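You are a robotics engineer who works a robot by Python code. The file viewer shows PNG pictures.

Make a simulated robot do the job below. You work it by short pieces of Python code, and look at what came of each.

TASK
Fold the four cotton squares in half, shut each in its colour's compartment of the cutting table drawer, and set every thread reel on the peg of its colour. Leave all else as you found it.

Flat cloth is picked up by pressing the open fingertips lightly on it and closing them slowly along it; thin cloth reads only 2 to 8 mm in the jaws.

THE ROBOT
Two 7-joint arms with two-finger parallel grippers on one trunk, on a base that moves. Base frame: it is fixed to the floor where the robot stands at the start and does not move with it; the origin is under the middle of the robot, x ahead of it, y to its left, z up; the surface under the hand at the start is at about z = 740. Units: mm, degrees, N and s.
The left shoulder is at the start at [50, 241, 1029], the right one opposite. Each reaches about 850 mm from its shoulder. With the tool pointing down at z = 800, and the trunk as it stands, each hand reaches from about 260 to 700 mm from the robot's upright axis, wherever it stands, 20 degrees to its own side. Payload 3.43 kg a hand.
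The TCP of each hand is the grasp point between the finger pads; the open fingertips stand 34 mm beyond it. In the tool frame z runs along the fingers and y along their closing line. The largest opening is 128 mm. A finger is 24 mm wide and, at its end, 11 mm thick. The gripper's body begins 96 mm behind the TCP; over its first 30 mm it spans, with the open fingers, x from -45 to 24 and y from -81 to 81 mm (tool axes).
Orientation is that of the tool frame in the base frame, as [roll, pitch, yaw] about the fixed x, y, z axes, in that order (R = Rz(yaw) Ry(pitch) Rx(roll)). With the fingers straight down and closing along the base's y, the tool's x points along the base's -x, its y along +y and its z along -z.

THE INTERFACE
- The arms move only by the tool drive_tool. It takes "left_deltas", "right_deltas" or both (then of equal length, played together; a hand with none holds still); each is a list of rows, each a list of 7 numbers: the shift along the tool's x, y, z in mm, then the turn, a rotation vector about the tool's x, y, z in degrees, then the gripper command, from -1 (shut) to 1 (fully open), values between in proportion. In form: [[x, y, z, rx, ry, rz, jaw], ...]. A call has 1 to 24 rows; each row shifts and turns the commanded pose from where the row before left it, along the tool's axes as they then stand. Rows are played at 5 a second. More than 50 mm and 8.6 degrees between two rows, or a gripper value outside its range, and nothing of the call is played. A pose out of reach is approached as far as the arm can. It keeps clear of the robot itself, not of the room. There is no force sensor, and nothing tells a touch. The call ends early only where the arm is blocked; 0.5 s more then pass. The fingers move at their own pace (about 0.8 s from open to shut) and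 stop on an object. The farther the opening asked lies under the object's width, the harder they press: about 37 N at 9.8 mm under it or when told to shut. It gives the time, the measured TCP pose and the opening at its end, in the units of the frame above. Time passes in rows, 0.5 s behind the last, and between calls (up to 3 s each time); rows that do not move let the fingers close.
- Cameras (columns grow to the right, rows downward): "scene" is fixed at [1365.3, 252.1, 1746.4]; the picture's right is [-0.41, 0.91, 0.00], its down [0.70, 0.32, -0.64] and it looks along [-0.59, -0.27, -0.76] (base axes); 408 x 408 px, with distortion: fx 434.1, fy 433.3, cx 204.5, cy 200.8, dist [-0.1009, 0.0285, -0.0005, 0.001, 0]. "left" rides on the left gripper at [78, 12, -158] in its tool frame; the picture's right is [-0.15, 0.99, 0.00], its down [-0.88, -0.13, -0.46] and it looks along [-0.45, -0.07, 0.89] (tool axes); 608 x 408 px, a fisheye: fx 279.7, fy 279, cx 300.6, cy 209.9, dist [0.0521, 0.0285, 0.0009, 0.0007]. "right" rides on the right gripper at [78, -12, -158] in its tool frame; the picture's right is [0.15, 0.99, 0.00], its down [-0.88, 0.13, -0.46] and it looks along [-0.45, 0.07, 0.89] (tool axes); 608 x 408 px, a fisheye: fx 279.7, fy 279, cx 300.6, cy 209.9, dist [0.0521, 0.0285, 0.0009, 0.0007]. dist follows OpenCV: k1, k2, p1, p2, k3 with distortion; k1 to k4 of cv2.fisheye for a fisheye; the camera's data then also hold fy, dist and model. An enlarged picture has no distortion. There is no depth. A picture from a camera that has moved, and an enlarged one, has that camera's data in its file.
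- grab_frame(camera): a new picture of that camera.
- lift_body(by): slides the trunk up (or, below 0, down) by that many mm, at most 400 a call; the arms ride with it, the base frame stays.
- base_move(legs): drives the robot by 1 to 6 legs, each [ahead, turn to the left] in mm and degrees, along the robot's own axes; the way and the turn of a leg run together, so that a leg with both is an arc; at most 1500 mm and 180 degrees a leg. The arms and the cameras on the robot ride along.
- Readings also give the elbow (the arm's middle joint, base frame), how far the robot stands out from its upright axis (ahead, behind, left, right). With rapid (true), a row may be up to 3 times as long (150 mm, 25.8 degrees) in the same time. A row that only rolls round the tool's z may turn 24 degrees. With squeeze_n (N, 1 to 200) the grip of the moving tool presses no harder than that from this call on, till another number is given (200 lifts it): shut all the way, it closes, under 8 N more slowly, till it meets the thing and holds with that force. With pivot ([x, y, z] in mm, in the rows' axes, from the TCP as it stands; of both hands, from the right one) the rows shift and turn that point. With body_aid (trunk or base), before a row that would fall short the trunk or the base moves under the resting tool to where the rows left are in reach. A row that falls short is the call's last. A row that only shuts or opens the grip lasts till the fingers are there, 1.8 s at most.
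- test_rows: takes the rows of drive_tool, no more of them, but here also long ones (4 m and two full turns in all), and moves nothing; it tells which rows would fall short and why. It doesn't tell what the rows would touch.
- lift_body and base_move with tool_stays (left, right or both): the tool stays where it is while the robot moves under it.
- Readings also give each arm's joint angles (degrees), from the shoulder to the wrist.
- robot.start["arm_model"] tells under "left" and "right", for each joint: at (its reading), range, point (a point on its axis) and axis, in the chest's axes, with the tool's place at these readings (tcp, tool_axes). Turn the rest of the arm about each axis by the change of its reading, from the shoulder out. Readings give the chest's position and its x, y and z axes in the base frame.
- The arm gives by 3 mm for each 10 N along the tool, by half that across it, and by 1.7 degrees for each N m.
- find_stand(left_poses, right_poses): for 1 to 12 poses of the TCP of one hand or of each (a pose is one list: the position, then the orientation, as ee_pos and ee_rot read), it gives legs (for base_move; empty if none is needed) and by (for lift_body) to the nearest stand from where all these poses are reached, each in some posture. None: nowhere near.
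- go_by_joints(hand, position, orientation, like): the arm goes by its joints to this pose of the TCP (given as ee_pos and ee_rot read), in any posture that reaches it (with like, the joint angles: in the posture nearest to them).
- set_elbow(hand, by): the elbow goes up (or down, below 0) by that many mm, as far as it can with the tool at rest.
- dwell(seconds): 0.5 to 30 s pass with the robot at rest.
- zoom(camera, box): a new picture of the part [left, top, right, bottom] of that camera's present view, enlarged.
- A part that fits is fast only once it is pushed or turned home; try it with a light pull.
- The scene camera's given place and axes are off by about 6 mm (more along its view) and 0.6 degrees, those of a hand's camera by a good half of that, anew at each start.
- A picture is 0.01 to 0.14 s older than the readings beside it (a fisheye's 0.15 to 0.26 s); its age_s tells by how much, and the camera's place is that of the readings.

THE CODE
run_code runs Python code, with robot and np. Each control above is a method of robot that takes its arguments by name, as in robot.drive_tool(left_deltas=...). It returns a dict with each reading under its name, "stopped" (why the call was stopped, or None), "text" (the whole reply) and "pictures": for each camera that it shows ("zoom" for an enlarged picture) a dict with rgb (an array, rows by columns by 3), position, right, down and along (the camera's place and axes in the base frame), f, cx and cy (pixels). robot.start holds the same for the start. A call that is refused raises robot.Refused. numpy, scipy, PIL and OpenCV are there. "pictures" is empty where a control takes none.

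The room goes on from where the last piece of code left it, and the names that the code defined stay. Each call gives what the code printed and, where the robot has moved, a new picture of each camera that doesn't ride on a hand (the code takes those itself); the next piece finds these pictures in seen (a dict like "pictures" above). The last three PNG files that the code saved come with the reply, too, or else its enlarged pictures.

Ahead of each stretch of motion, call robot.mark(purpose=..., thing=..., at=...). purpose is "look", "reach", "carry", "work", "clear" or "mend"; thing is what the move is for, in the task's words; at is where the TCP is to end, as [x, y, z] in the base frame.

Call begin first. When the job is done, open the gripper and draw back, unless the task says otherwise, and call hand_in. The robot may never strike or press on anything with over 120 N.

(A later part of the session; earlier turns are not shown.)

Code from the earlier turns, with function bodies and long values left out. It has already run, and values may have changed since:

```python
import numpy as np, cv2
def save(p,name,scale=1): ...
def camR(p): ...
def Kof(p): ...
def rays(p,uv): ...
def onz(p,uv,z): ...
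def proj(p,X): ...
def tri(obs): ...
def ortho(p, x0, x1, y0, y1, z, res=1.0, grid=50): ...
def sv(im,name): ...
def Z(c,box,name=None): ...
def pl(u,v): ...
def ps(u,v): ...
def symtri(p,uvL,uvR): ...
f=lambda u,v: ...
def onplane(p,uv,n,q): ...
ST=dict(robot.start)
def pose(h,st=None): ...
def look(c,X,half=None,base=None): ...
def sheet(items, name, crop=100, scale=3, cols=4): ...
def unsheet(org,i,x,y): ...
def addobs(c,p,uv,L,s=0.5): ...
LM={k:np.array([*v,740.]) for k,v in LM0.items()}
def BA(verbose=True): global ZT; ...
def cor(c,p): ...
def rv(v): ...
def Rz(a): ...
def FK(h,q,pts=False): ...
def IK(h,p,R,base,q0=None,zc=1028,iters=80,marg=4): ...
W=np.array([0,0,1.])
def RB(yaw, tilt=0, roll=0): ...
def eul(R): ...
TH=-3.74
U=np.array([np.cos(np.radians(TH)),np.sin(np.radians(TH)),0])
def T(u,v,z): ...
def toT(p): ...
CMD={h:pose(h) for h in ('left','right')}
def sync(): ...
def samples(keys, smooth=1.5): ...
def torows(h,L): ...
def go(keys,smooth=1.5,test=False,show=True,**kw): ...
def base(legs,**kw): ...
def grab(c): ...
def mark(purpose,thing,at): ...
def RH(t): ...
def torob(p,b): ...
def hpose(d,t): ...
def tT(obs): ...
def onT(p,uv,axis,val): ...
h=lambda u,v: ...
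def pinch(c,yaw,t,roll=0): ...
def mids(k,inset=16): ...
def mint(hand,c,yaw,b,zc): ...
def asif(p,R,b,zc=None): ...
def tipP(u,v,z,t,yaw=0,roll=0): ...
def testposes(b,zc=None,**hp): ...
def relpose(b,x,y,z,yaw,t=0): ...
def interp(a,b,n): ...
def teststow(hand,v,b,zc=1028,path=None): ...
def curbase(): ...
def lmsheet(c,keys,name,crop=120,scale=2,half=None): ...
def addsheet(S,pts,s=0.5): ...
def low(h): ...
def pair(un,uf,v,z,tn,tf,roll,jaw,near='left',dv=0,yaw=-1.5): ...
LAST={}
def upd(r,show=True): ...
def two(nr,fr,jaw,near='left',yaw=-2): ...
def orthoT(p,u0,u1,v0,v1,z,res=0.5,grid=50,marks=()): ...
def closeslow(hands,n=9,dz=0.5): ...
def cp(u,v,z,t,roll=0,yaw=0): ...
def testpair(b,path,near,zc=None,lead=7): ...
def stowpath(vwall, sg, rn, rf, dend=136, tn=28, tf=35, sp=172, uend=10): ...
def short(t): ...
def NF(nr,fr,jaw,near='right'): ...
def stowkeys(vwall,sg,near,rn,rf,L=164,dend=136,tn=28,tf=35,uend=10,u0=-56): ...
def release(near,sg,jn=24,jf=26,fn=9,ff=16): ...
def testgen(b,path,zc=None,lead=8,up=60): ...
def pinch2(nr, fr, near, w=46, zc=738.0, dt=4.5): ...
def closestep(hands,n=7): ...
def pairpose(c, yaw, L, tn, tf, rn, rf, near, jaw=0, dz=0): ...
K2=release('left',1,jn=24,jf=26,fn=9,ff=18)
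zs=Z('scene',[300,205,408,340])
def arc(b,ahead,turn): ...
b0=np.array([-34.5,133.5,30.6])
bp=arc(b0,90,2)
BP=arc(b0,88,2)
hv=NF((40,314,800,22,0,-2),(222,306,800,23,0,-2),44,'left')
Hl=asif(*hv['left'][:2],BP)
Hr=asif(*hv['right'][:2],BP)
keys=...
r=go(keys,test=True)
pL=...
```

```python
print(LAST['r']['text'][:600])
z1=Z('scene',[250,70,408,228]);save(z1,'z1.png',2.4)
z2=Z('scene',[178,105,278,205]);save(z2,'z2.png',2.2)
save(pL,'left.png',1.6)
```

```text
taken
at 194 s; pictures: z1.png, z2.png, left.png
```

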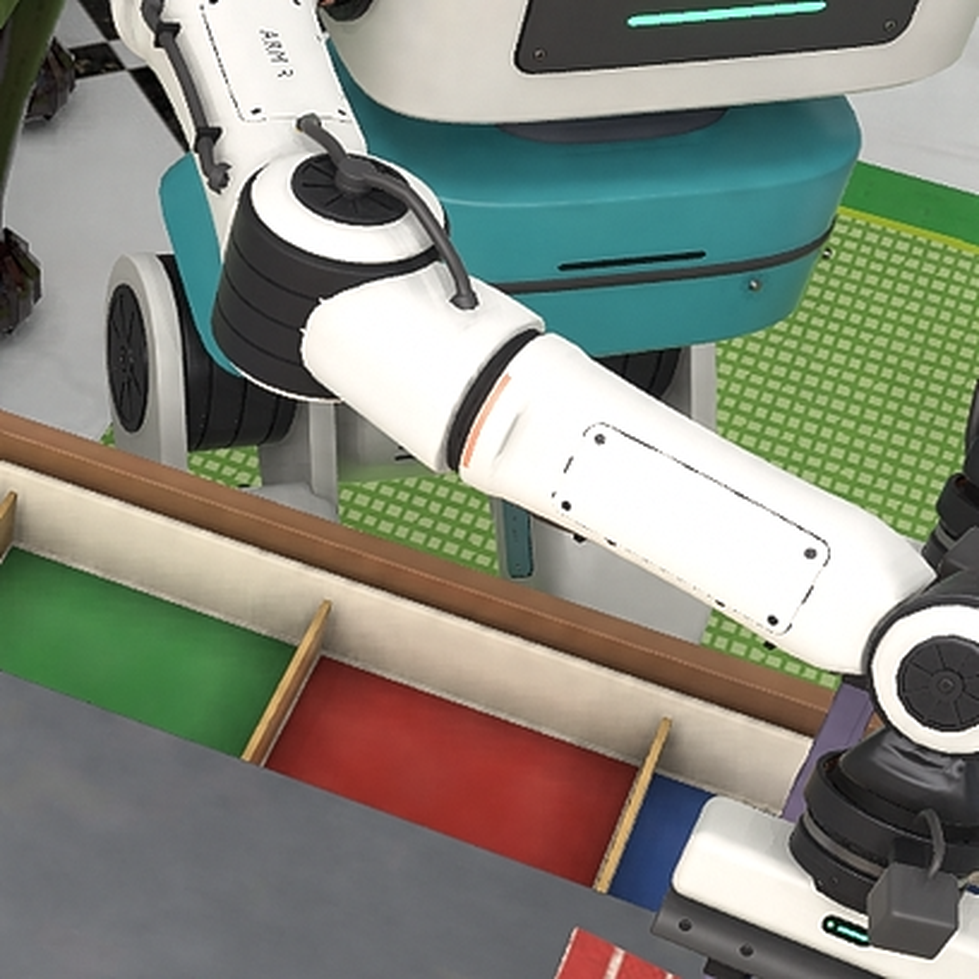

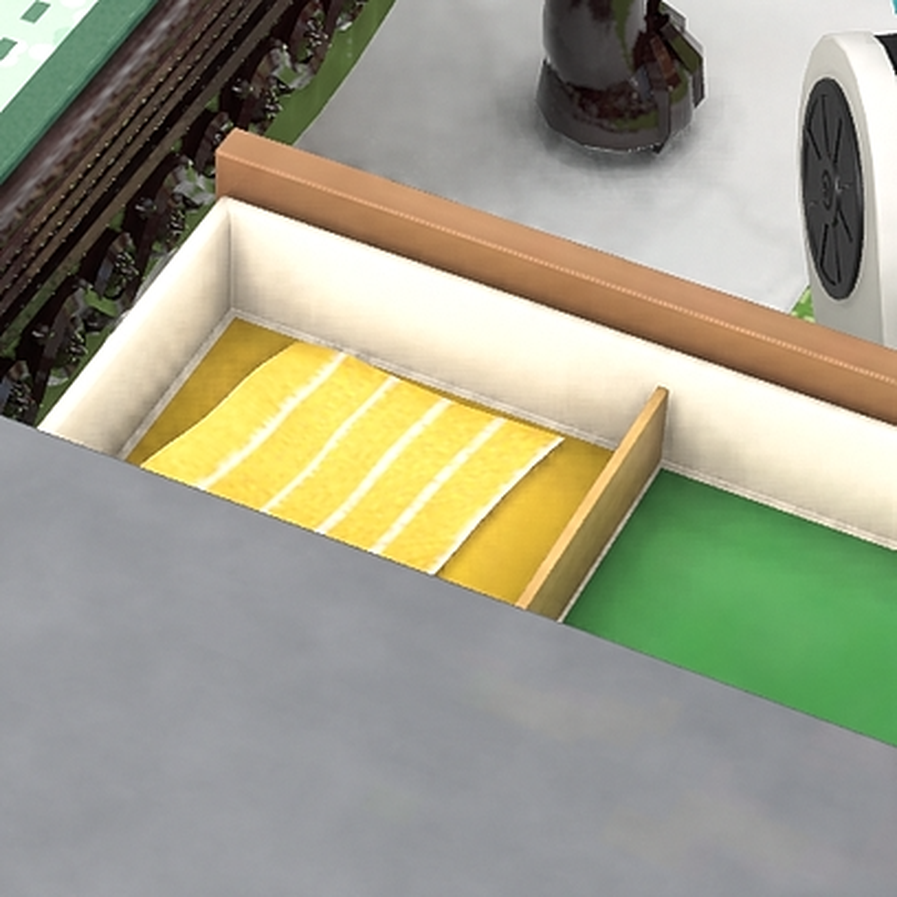

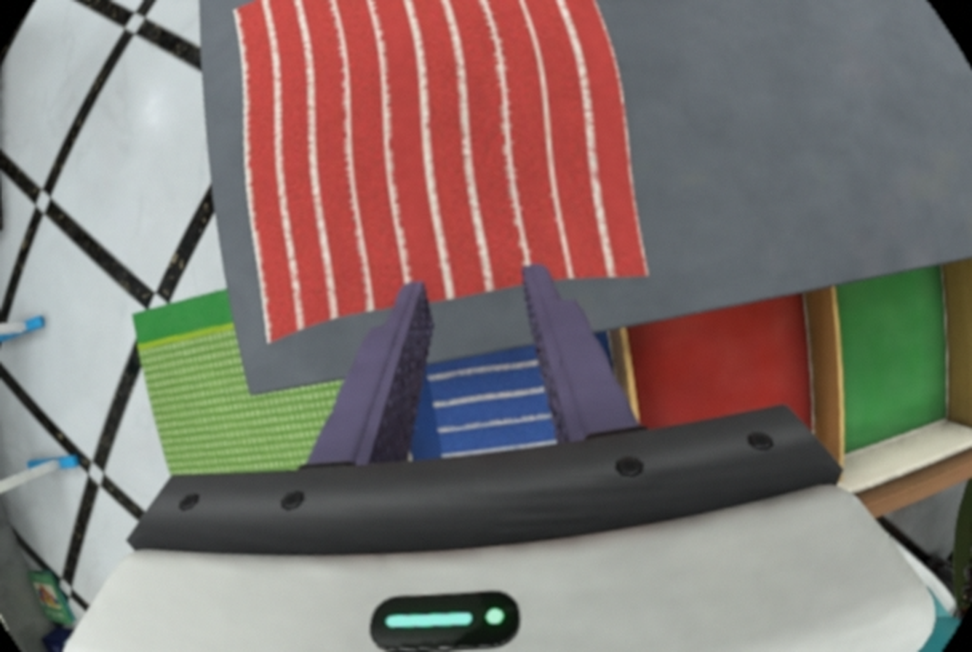

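```python
zold=Z('scene',[180,105,280,205])
a=onT(cor('scene',zold),[f(651,377),f(652,459)],1,-195);b=onT(cor('scene',z2),[f(661,388),f(663,468)],1,-195);print(a,b)
print(onT(cor('scene',zold),[f(652,459)],2,638),onT(cor('scene',z2),[f(663,468)],2,638))
for tf in (23,27,30,33):
    k=[NF((52,315.5,738,tf-2,0,-2),(235,307.5,770,tf,0,-2),44,'left'),NF((52,315.5,768,tf-2,0,-2),(235,307.5,738,tf,0,-2),44,'left'),NF((20,290,870,tf-2,0,-2),(199,285,870,tf,0,-2),44,'left')]
    print(tf,end=' ');go(k,test=True);print(IK('right',*k[1]['right'][:2],curbase()[0])[0])
```

```text
[[-197.6 -195.   676.9]
 [-210.4 -195.   620.2]] [[-189.7 -195.   677.4]
 [-203.2 -195.   621.3]]
[[-192.9 -189.   638. ]] [[-186.8 -189.3  638. ]]
23 8 rows; right hand would fall short: row 3 (row 3: joint 4 at its end (1 is at the shoulder); short by 10.0 mm and 0.0 degrees; another posture of the arm reaches the last pose; with body_aid the robot looks for a place from which the rows are in reach)
[  82.8   -7.8  -59.9   14.  -141.6   76.9   59.3]
27 8 rows; every row is in reach
[  86.7   -7.2  -97.3   15.9 -108.8   72.5   65.4]
30 8 rows; every row is in reach
[  86.5   -2.8  -96.4   27.  -114.8   73.6   72.9]
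33 8 rows; every row is in reach
[  86.    -0.6  -95.8   33.3 -119.8   74.4   77.8]
at 194 s; pictures: scene, 439_zoom.png
```

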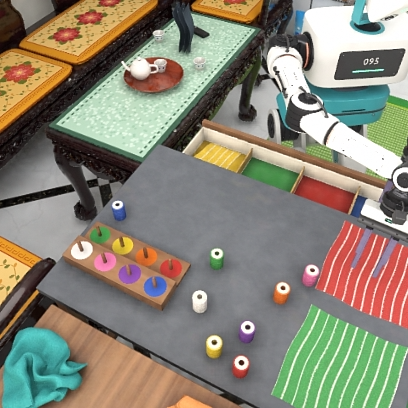

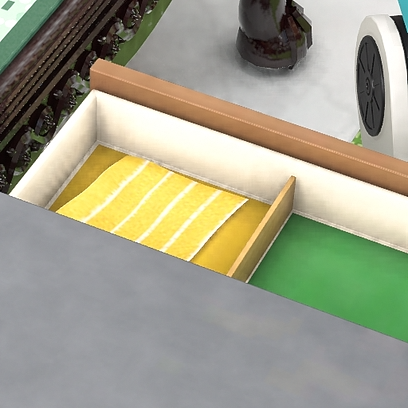

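```python
k=[dict(**NF((52,315.5,752,23,0,-2),(230,307.5,785,28,0,-2),44,'left'),v=110),dict(**NF((52,315.5,738,23,0,-2),(230,307.5,780,28,0,-2),44,'left'),v=35)]
r=go(k+[NF((52,315.5,768,23,0,-2),(230,307.5,738,28,0,-2),44,'left')],test=True,smooth=1)
if 'every row' in r['text']:
    mark('reach','red cotton square',k[1]['left'][0])
    go(k,smooth=1);print(low('left'))
    closestep(['left']);print(low('left'))
    if ST['left_gripper_width']>1.2:
        mark('work','red cotton square',cp(52,315.5,768,23,0,-2)[0])
        go([dict(left=(*cp(53,315.5,768,23,0,-2),0),v=60)],smooth=1)
    pL=grab('left');pR=grab('right');save(pL,'left.png',1.6);z1=Z('scene',[305,205,408,335]);save(z1,'z1.png',2.2)
    sv(np.hstack([orthoT(p,0,330,150,470,739,0.6,50,[(230,307.5)]) for p in (pL,pR)]),'o1.png')
```

```text
7 rows; left hand would fall short: row 6, 7 (row 6: the arm would meet the other arm; short by 3.0 mm and 0.0 degrees; another posture of the arm reaches the last pose; with body_aid the robot looks for a place from which the rows are in reach)
right hand would fall short: row 7 (row 7: the arm would meet the other arm; short by 11.0 mm and 0.0 degrees; another posture of the arm reaches the last pose; with body_aid the robot looks for a place from which the rows are in reach)
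at 194 s; pictures: scene
```

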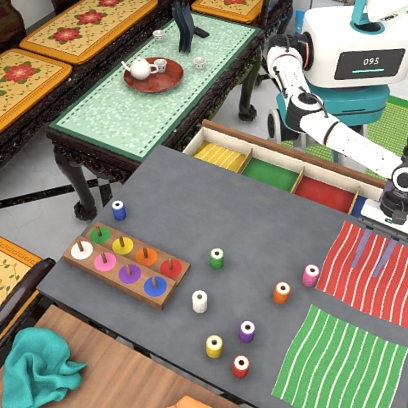

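```python
lift=dict(left=(*cp(53,315.5,766,26,-8,-2),0),v=60)
r=go(k+[lift,dict(right=(*cp(230,307.5,738,28,0,-2),44))],test=True,smooth=1)
if 'every row' in r['text']:
    mark('reach','red cotton square',k[1]['left'][0])
    go(k,smooth=1);print(low('left'))
    closestep(['left']);print(low('left'))
    if ST['left_gripper_width']>1.2:
        mark('work','red cotton square',lift['left'][0])
        go([lift],smooth=1)
    pL=grab('left');pR=grab('right');save(pL,'left.png',1.6);z1=Z('scene',[305,205,408,335]);save(z1,'z1.png',2.2)
    sv(np.hstack([orthoT(p,0,330,150,470,739,0.6,50,[(230,307.5)]) for p in (pL,pR)]),'o1.png')
```

```text
10 rows; every row is in reach
t 195.4 stopped None base [17.9, 163.7, 31.8] chest [15.4, 163.2, 1032.7]
  left [530.0, 436.5, 776.5] T [ 49.8 315.4 776.5] [-179.9, -23.0, -5.8] w 43.4 q [92.0, 10.0, -100.0, 74.0, -96.0, 61.0, 30.0]
  right [704.2, 417.2, 816.3] T [224.9 307.5 816.3] [180.0, -28.0, -5.8] w 44.5 q [91.0, -3.0, -96.0, 25.0, -110.0, 77.0, 69.0]
  rows 6 err {'left': array([ 0.5, -0.2,  2.7]), 'right': array([ 0.7, -0.2,  0.9])}
740.7094746732865
t 198.5 stopped None base [17.9, 163.8, 31.8] chest [15.6, 163.3, 1032.6]
  left [531.1, 438.1, 777.3] T [ 50.8 317.1 777.3] [-179.9, -23.3, -5.7] w 1.8 q [92.0, 10.0, -100.0, 74.0, -97.0, 60.0, 30.0]
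  right [704.2, 417.4, 816.2] T [224.9 307.7 816.2] [-180.0, -27.9, -5.8] w 44.5 q [91.0, -3.0, -96.0, 25.0, -110.0, 77.0, 69.0]
741.5240973165592
t 199.8 stopped None base [17.9, 163.7, 31.8] chest [15.8, 163.4, 1032.6]
  left [530.2, 440.8, 801.2] T [ 49.8 319.7 801.2] [171.1, -25.7, -2.0] w 1.8 q [91.0, 15.0, -95.0, 76.0, -91.0, 58.0, 26.0]
  right [704.5, 417.3, 816.1] T [225.2 307.6 816.1] [179.9, -27.9, -5.8] w 44.5 q [91.0, -3.0, -96.0, 25.0, -110.0, 77.0, 69.0]
  rows 4 err {'left': array([ 1.1, -1. , -0.1])}
at 200 s; pictures: scene, left.png, z1.png, o1.png
```

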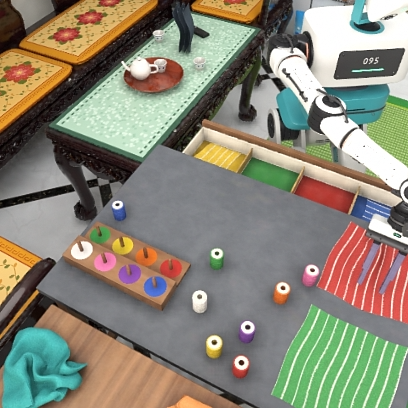

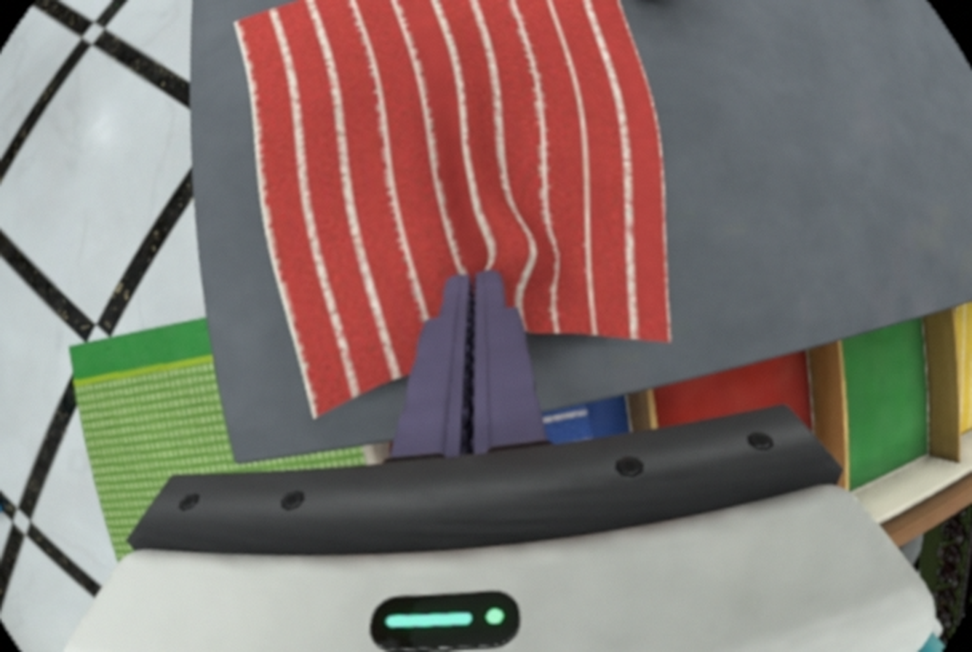

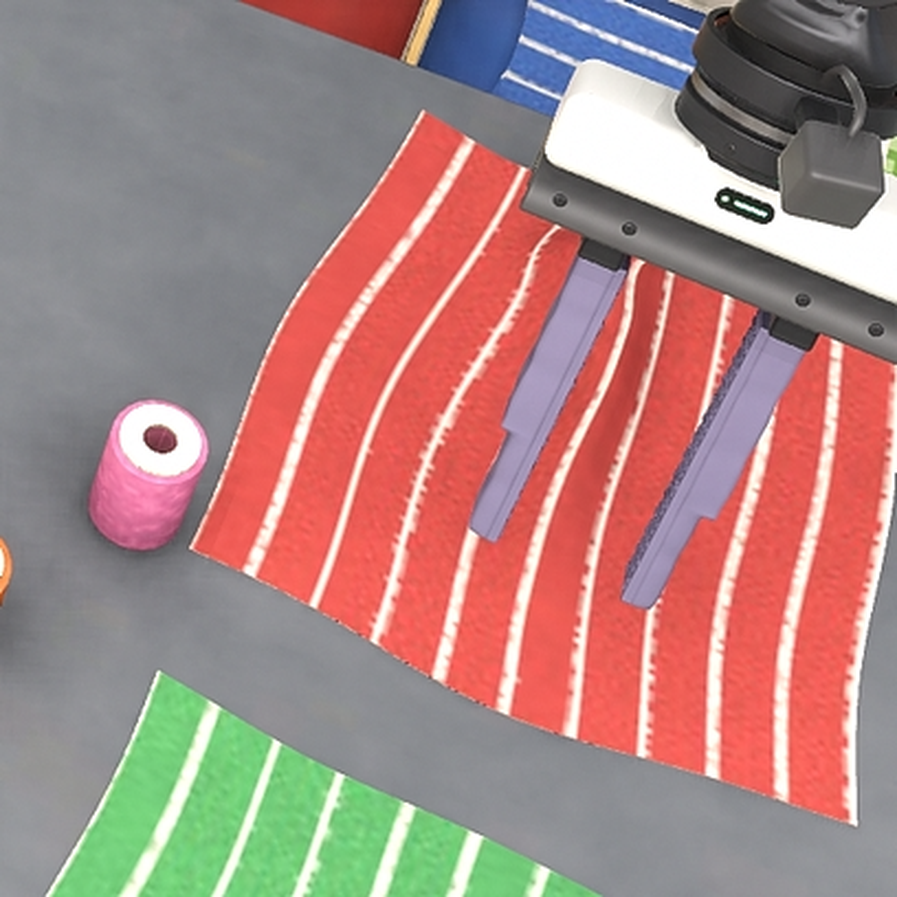

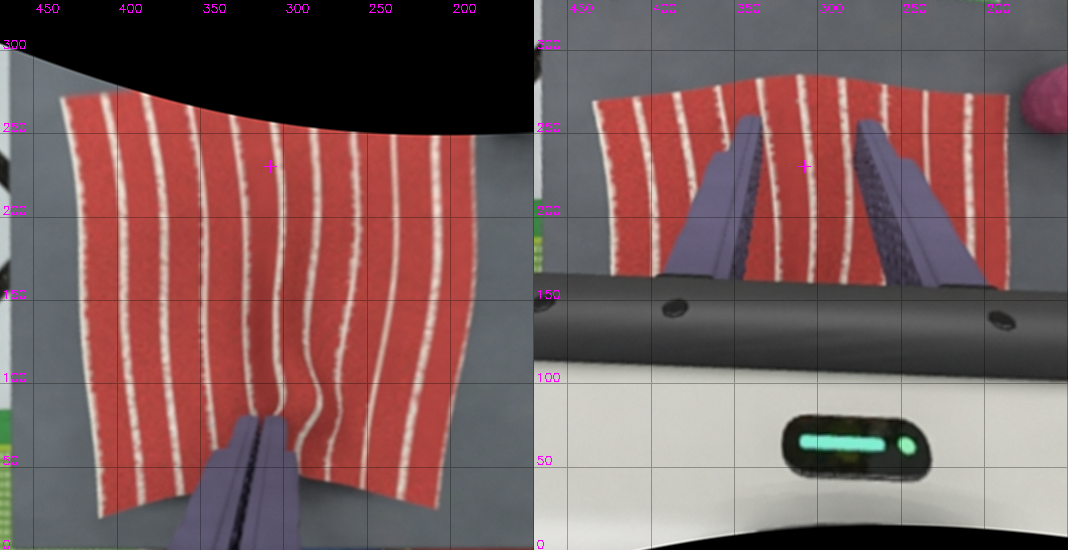

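```python
za=Z('left',[220,110,380,270]);save(za,'za.png',1.4)
zb=Z('scene',[340,215,400,275]);save(zb,'zb.png',2)
```

```text
at 200 s; pictures: za.png, zb.png
```

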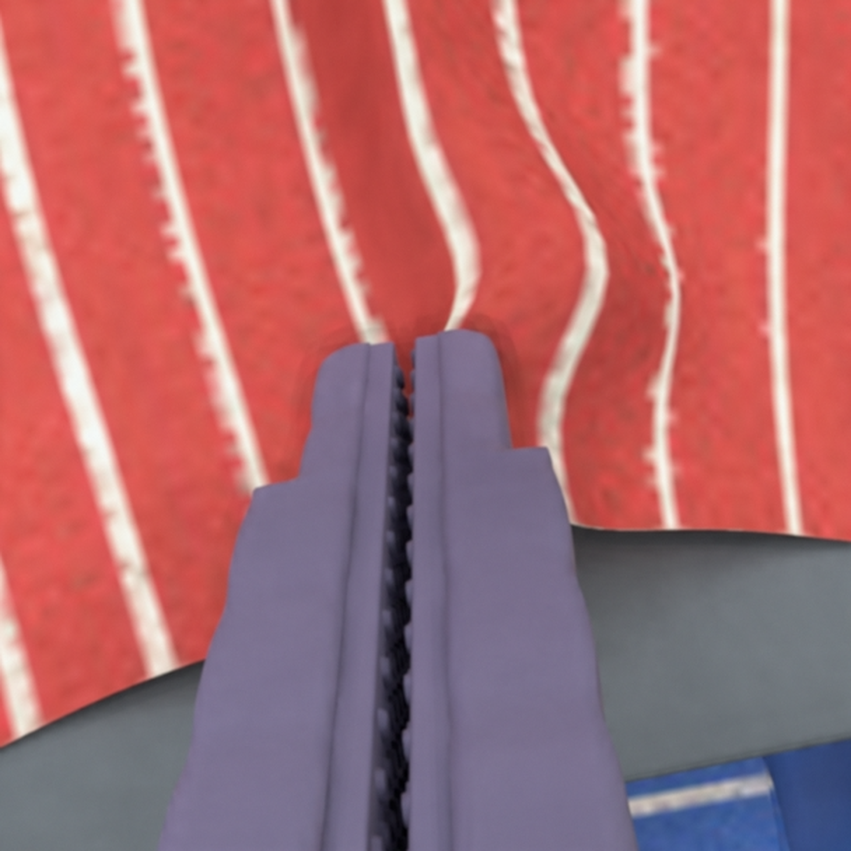

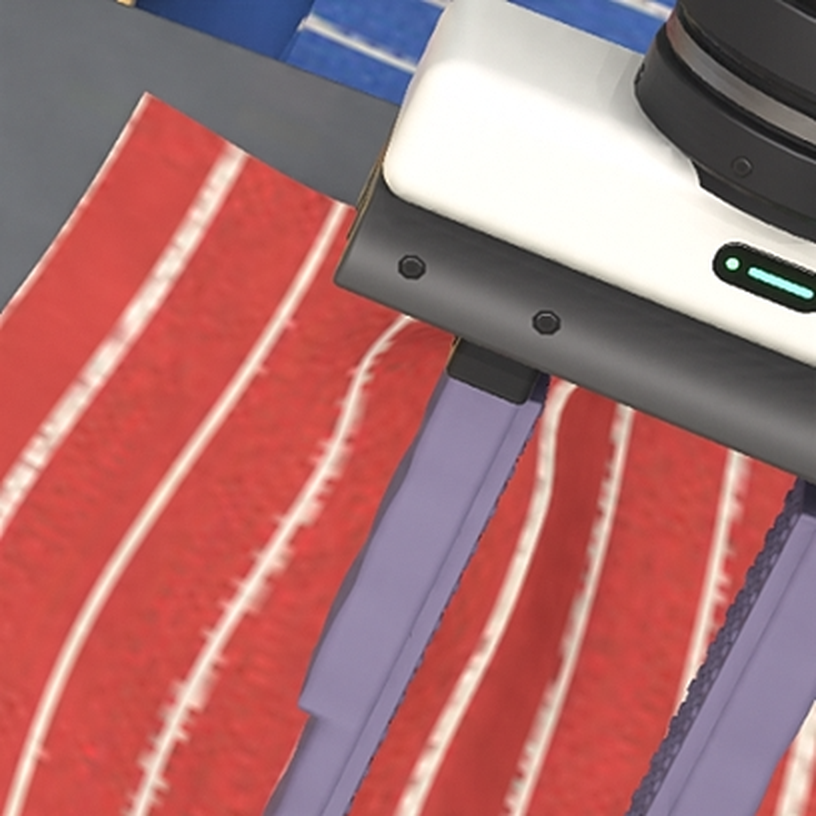

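```python
lift=dict(left=(*cp(55,315.5,790,30,-14,-2),0),v=70)
r=go([lift,dict(right=(*cp(228,307,738,28,0,-2),44))],test=True,smooth=1)
if 'every row' in r['text']:
    mark('work','red cotton square',lift['left'][0])
    go([lift],smooth=1)
    pL=grab('left');pR=grab('right');save(pL,'left.png',1.6);z1=Z('scene',[305,205,408,335]);save(z1,'z1.png',2.2)
    sv(np.hstack([orthoT(p,0,330,150,470,739,0.6,50,[(230,307.5)]) for p in (pL,pR)]),'o1.png')
```

```text
4 rows; every row is in reach
t 200.8 stopped None base [17.9, 163.7, 31.8] chest [15.8, 163.5, 1032.6]
  left [529.4, 445.0, 826.3] T [ 48.7 323.9 826.3] [164.0, -29.2, 2.3] w 1.8 q [90.0, 20.0, -92.0, 79.0, -89.0, 55.0, 25.0]
  right [704.6, 417.2, 816.0] T [225.3 307.6 816. ] [179.9, -27.9, -5.8] w 44.5 q [91.0, -3.0, -96.0, 25.0, -110.0, 77.0, 69.0]
  rows 3 err {'left': array([ 0.4, -0.4,  2.2])}
at 201 s; pictures: scene, left.png, z1.png, o1.png
```

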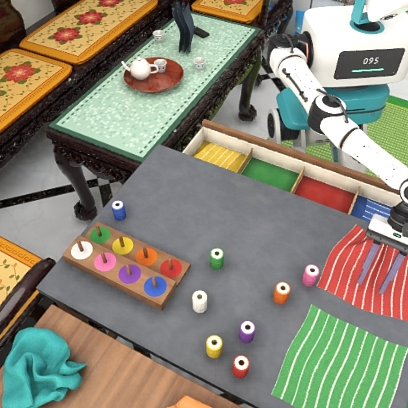

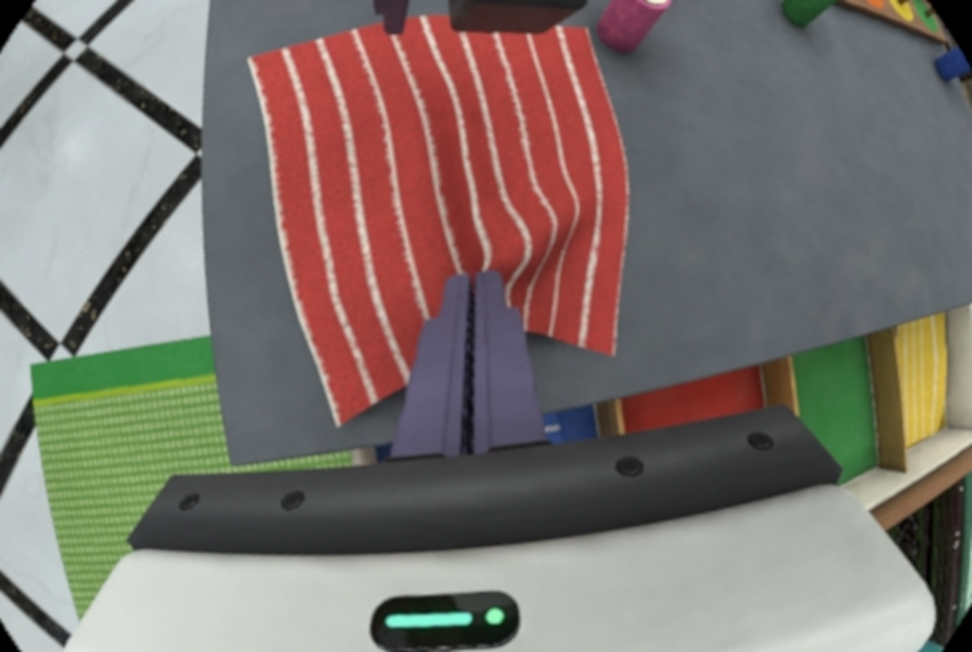

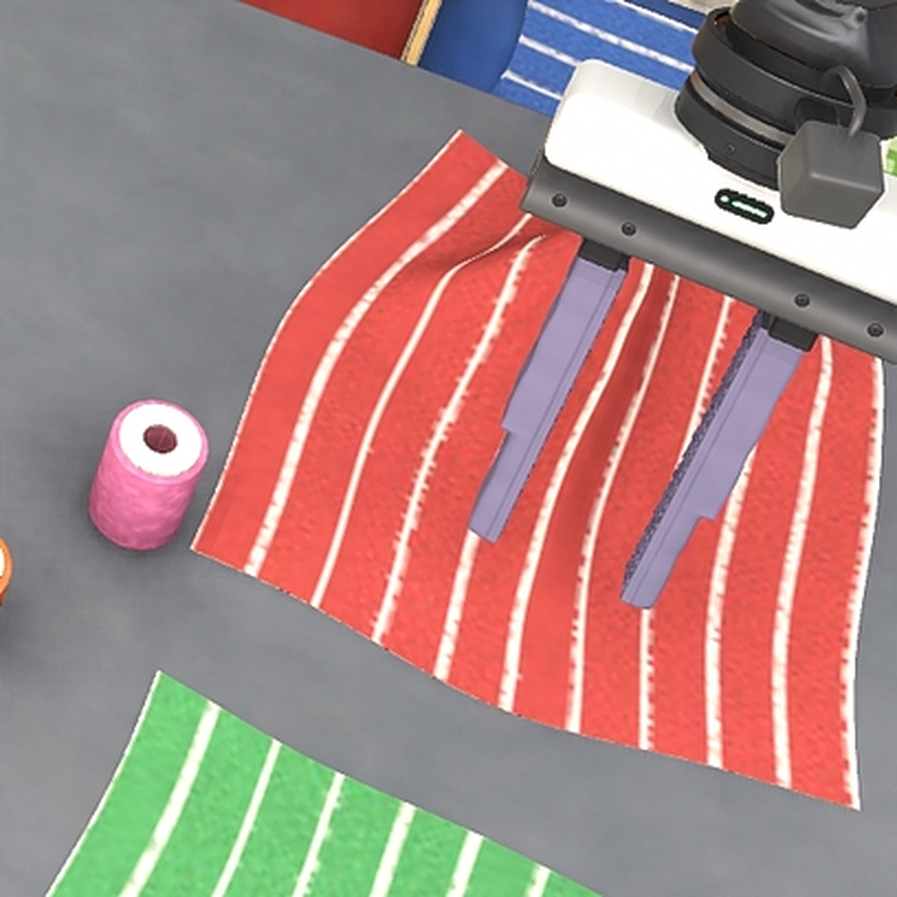

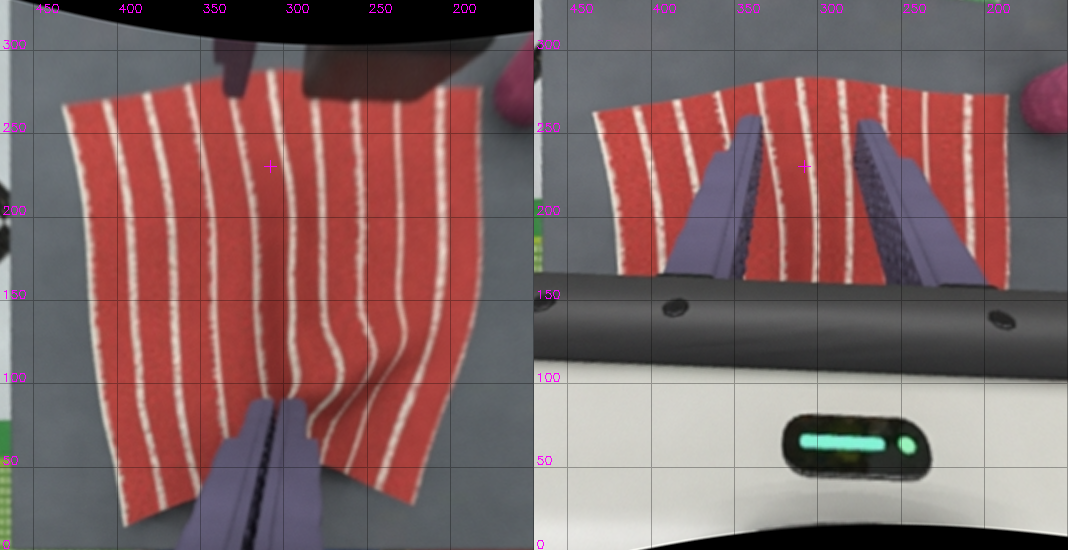

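```python
mark('reach','red cotton square',cp(225,304.5,738,28,0,-1)[0])
go([dict(right=(*cp(225,304.5,752,28,0,-1),44),v=80),dict(right=(*cp(225,304.5,738.3,28,0,-1),44),v=35)],smooth=1);print(low('right'))
closestep(['right']);print(low('right'))
pL=grab('left');pR=grab('right');save(pL,'left.png',1.6);save(Z('right',[200,110,400,290]),'right.png',1.3);z1=Z('scene',[305,205,408,335]);save(z1,'z1.png',2.2)
```

```text
t 202.3 stopped None base [17.9, 163.7, 31.8] chest [15.3, 163.1, 1032.7]
  left [529.1, 444.7, 825.8] T [ 48.4 323.5 825.8] [164.0, -29.2, 2.2] w 1.8 q [90.0, 20.0, -92.0, 78.0, -89.0, 55.0, 25.0]
  right [699.0, 414.0, 777.2] T [219.9 304.  777.2] [179.9, -28.1, -5.0] w 44.1 q [87.0, -0.0, -98.0, 31.0, -112.0, 75.0, 74.0]
  rows 5 err {'right': array([ 0.7, -0.7,  3.5])}
741.7910956022702
t 205.3 stopped None base [17.9, 163.7, 31.8] chest [15.3, 163.3, 1032.6]
  left [529.4, 443.9, 826.1] T [ 48.8 322.8 826.1] [164.0, -29.2, 2.2] w 1.8 q [90.0, 20.0, -92.0, 78.0, -89.0, 55.0, 25.0]
  right [699.0, 415.6, 777.1] T [219.8 305.6 777.1] [180.0, -28.3, -4.8] w 1.6 q [87.0, -0.0, -98.0, 32.0, -112.0, 74.0, 74.0]
741.7117555766466
at 205 s; pictures: scene, left.png, right.png, z1.png
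```

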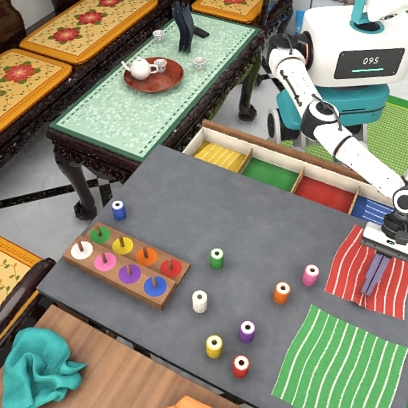

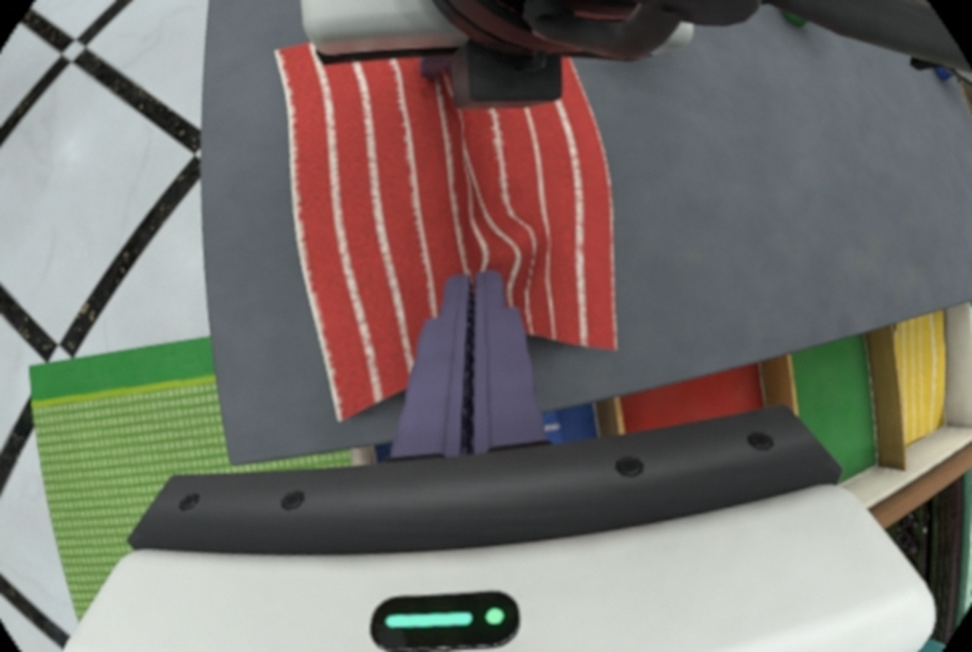

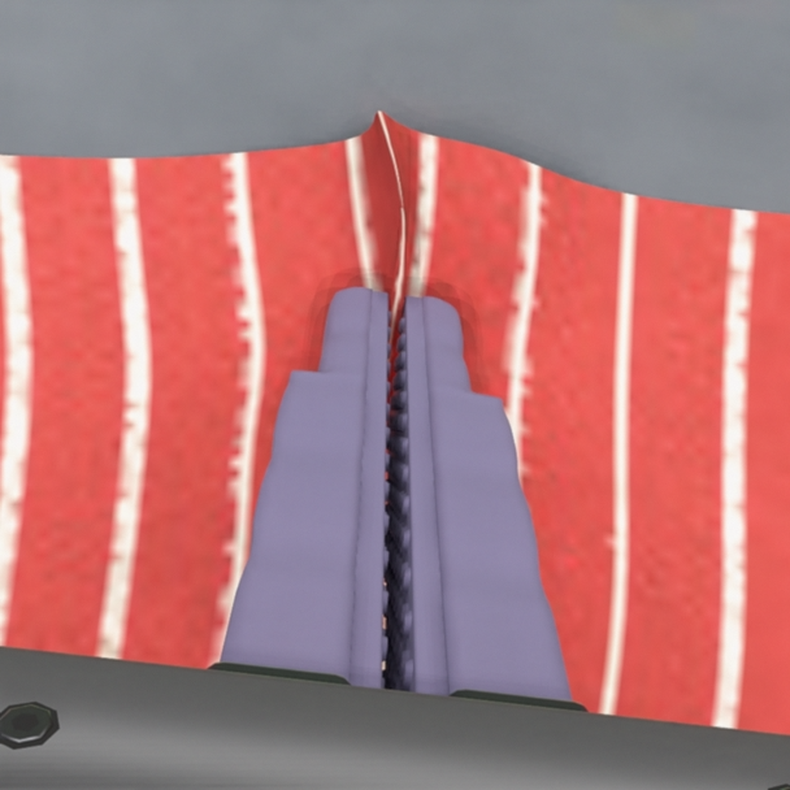

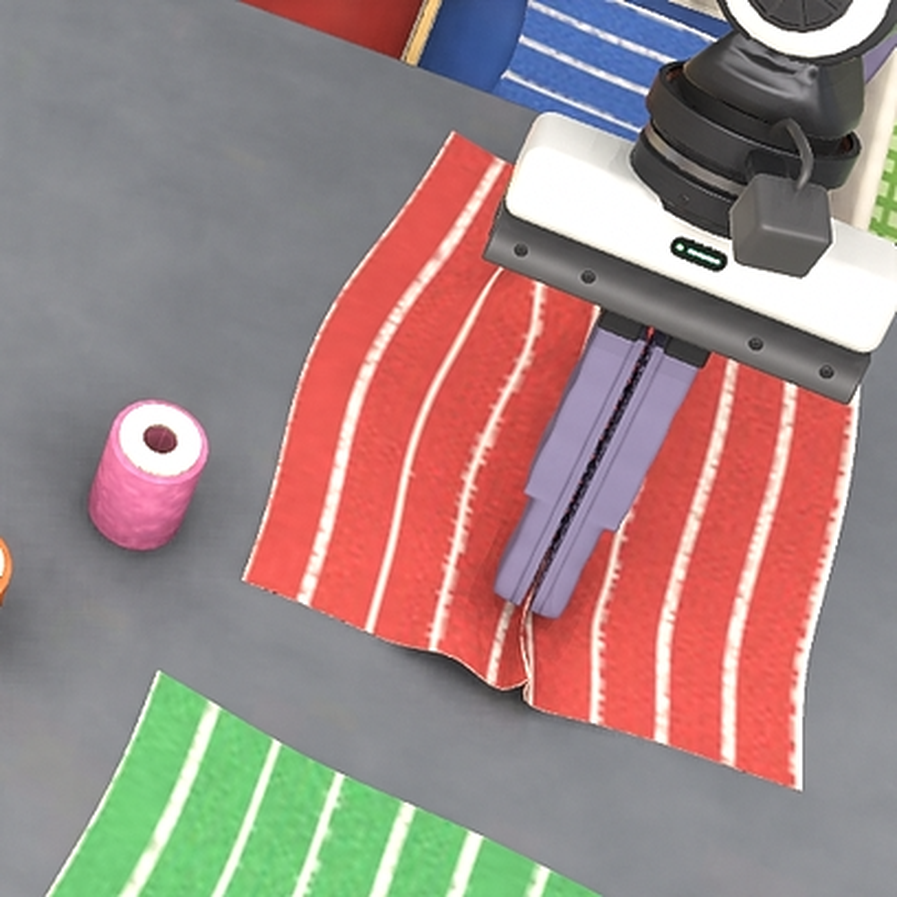

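```python
keys=[dict(left=(*cp(53,315.5,768,26,0,-2),0),right=(*cp(225,305,772,28,0,-1),0),v=70),dict(left=(*cp(52,315.5,768,25,0,-2),50),t=0.5)]
r=go(keys+[dict(left=(*cp(54,315.5,738,25,0,-2),50))],test=True,smooth=1)
if 'every row' in r['text']:
    mark('mend','red cotton square',keys[-1]['left'][0])
    go(keys,smooth=1)
    pL=grab('left');save(Z('left',[190,60,410,290]),'left.png',1.4);z1=Z('scene',[305,205,408,335]);save(z1,'z1.png',2.2)
    sv(orthoT(pL,0,200,190,440,750,0.4,50,[(52,315.5)]),'o1.png')
```

```text
7 rows; every row is in reach
t 206.8 stopped None base [17.9, 163.8, 31.8] chest [15.8, 163.4, 1032.6]
  left [528.6, 434.4, 803.9] T [ 48.6 313.2 803.9] [-179.9, -25.1, -5.9] w 50.2 q [94.0, 12.0, -99.0, 78.0, -97.0, 62.0, 32.0]
  right [697.7, 415.2, 806.5] T [218.6 305.1 806.5] [179.8, -28.2, -4.7] w 1.6 q [90.0, 0.0, -97.0, 33.0, -111.0, 77.0, 73.0]
  rows 6 err {'left': array([ 0.4, -2.4,  0.2]), 'right': array([-0.6,  0. , -0.9])}
at 207 s; pictures: scene, left.png, z1.png, o1.png
```

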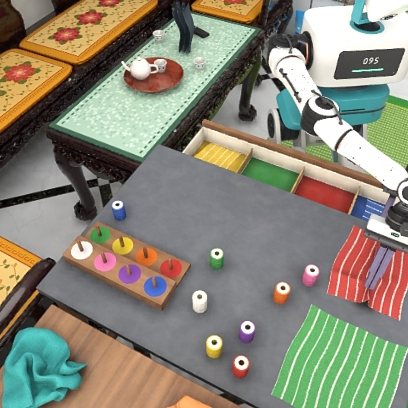

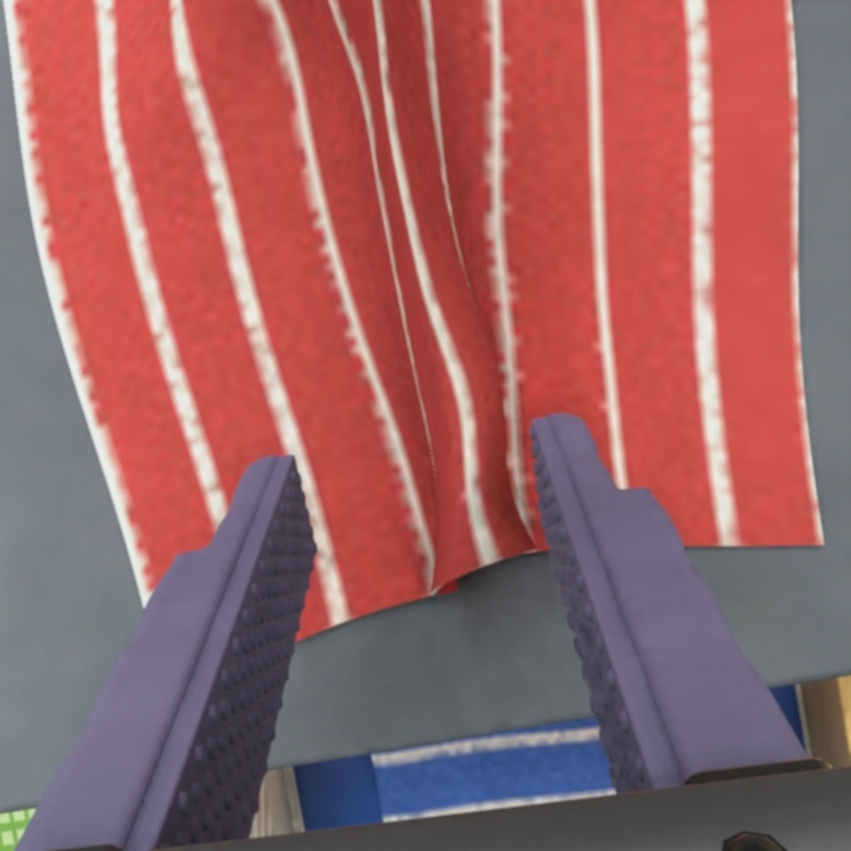

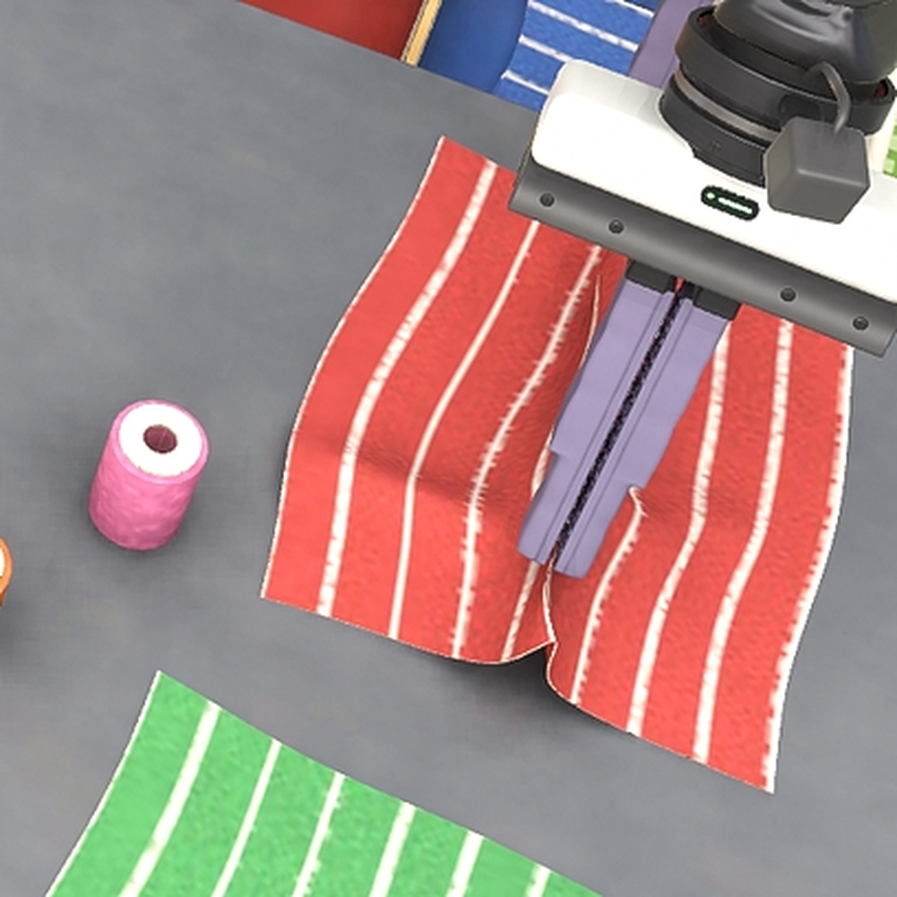

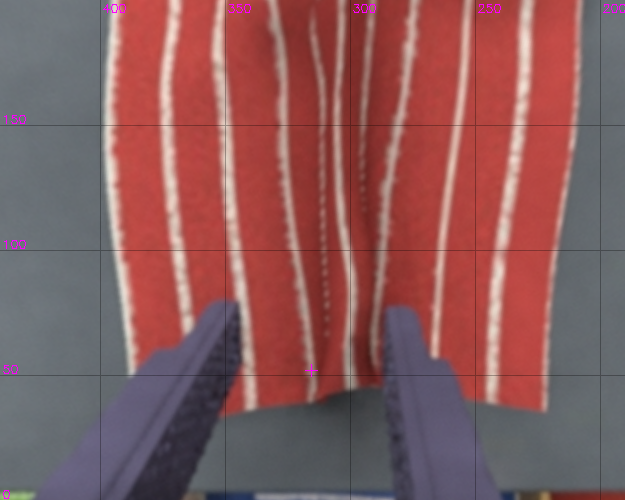

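```python
mark('mend','red cotton square',cp(58,303.5,760,25,0,-1)[0])
go([dict(left=(*cp(58,303.5,760,25,0,-1),42),v=50)],smooth=1)
closestep(['left'],4)
pL=grab('left');save(Z('left',[190,60,410,290]),'left.png',1.4);z1=Z('scene',[305,205,408,335]);save(z1,'z1.png',2.2)
```

```text
NOTE: ['left hand out of reach, approached as far as the arm can: row 3 (row 3: the arm would meet the other arm; short by 4.0 mm and 0.0 degrees)']
NOTE: ['left hand out of reach, approached as far as the arm can: row 3 (row 3: the arm would meet the other arm; short by 4.0 mm and 0.0 degrees)']
t 207.7 stopped None base [17.9, 163.7, 31.8] chest [15.8, 163.4, 1032.6]
  left [532.0, 427.2, 798.5] T [ 52.4 306.3 798.5] [180.0, -25.1, -4.9] w 42.3 q [94.0, 10.0, -99.0, 77.0, -98.0, 61.0, 34.0]
  right [697.7, 415.2, 806.3] T [218.6 305.1 806.3] [179.8, -28.2, -4.7] w 1.6 q [90.0, 0.0, -97.0, 33.0, -111.0, 77.0, 73.0]
  rows 3 err {'left': array([-1.4,  2.8,  2.8])}
t 213.5 stopped None base [17.9, 163.8, 31.8] chest [15.8, 163.5, 1032.6]
  left [531.8, 426.7, 798.6] T [ 52.3 305.8 798.6] [180.0, -25.1, -4.9] w 2.2 q [94.0, 10.0, -99.0, 77.0, -98.0, 61.0, 34.0]
  right [697.6, 415.3, 806.3] T [218.5 305.2 806.3] [179.8, -28.2, -4.7] w 1.6 q [90.0, 0.0, -97.0, 33.0, -111.0, 77.0, 73.0]
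at 214 s; pictures: scene, left.png, z1.png
```

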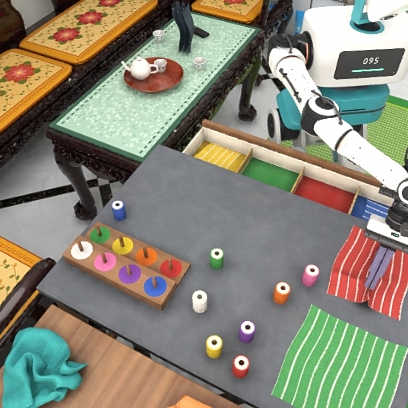

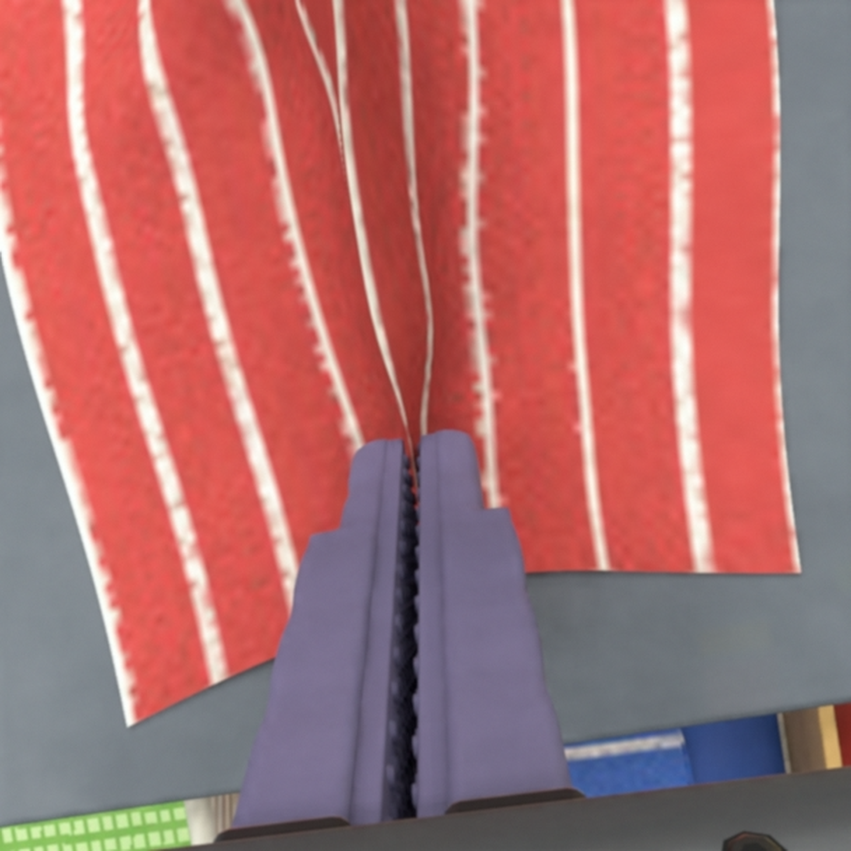

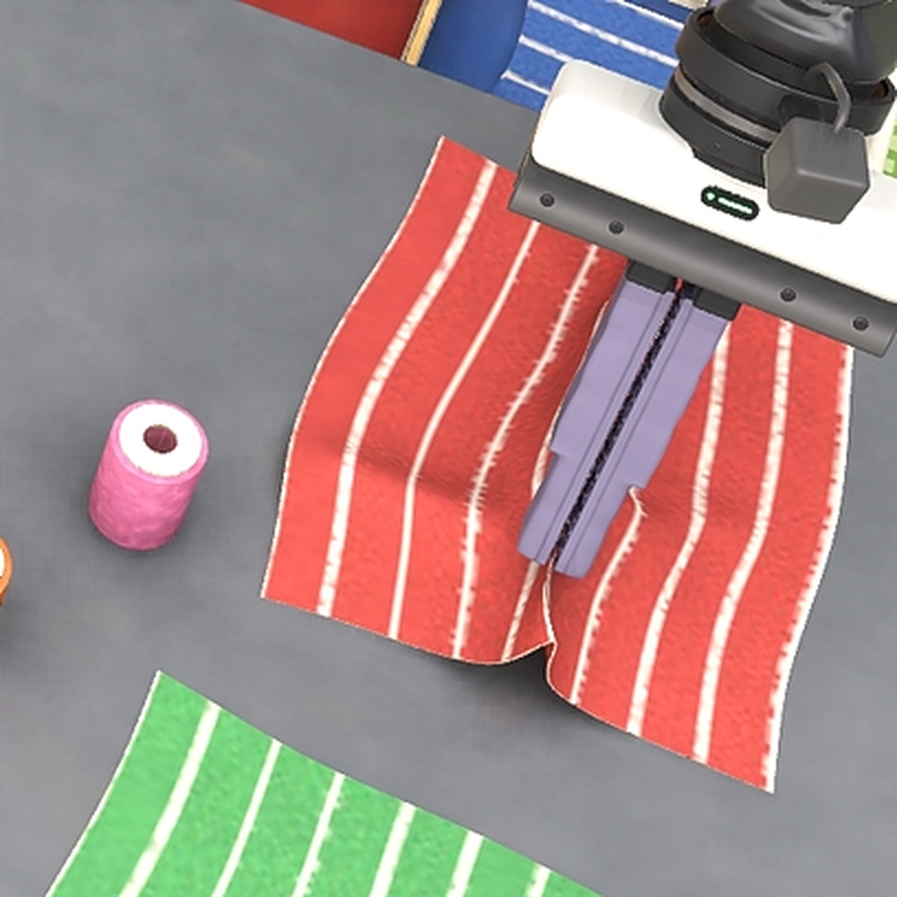

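```python
sync()
def stowkeys(vwall,sg,near,rn,rf,L=164,dend=136,tn=28,tf=35,uend=10,u0=-56,dC=30):
    tab=[(u0,-66,860,862,-4,-11,.6,170),(u0,dC-75,812,826,-5,-11,.7,110),(u0,dC,698,738,-6,-9,.85,110),(uend-34,92+(dC-30)*.3,686,722,-3,-1,1,70),(uend-16,113,668,698,-1,0,1,60),(uend,dend,648,650,0,0,1,60)]
    K=[]
    for uf,d,zf,zn,dtn,dtf,k,sp in tab:
        un=uf-np.sqrt(L*L-(zn-zf)**2);v=vwall+sg*d
        K.append(dict(**NF((un,v,zn,tn+dtn,rn*k,0),(uf,v,zf,tf+dtf,rf*k,0),0,near),v=sp))
    return K
cb,cz=curbase();BS=arc(cb,-110,-9);print(BS)
K=stowkeys(192,-1,'left',-10,11,L=171,uend=13,tn=26,tf=37,u0=-68,dC=42,dend=138)
print('stow',testgen(BS,K[1:],lead=6,up=40))
c0=T(140,305.5,0)
c1=asif(T(-140,245,0),np.eye(3),BS)[0];y1=TH+cb[2]-BS[2]
keys=[dict(**pairpose(c0+W*810-U*6,TH-.5,170,26,28,-3,3,'left'),v=110),dict(**pairpose(c0+W*872-U*35,TH,171,25,27,-5,5,'left'),v=130)]
for s in (.55,1): keys.append(pairpose(c0+(c1-c0)*s+W*872,TH+(y1-TH)*s,171,24,26,-6,7,'left'))
r=go(keys,test=True)
if 'every row' in r['text']:
    mark('work','red cotton square',keys[1]['right'][0])
    go(keys)
    pL=grab('left');save(pL,'left.png',1.3);pR=grab('right');save(pR,'right.png',1.3)
    z1=Z('scene',[308,120,408,250]);save(z1,'z1.png',2)
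```

```text
[-82.  113.3  22.7]
stow left : row 1 (row 1: the arm would meet the other arm
12 rows; every row is in reach
t 216.4 stopped None base [17.9, 163.7, 31.8] chest [14.6, 165.2, 1032.3]
  left [299.5, 487.3, 907.4] T [-183.5  351.1  907.4] [173.4, -24.0, 7.5] w 2.2 q [109.0, 53.0, -92.0, 128.0, -87.0, 74.0, 52.0]
  right [467.8, 491.9, 912.1] T [-15.8 366.6 912.1] [-171.8, -25.6, 1.5] w 1.6 q [102.0, -0.0, -89.0, 73.0, -106.0, 92.0, 101.0]
  rows 12 err {'left': array([ 1.2,  0.8, -0.1]), 'right': array([-0.3, -2.1,  4.8])}
at 217 s; pictures: scene, left.png, right.png, z1.png
```

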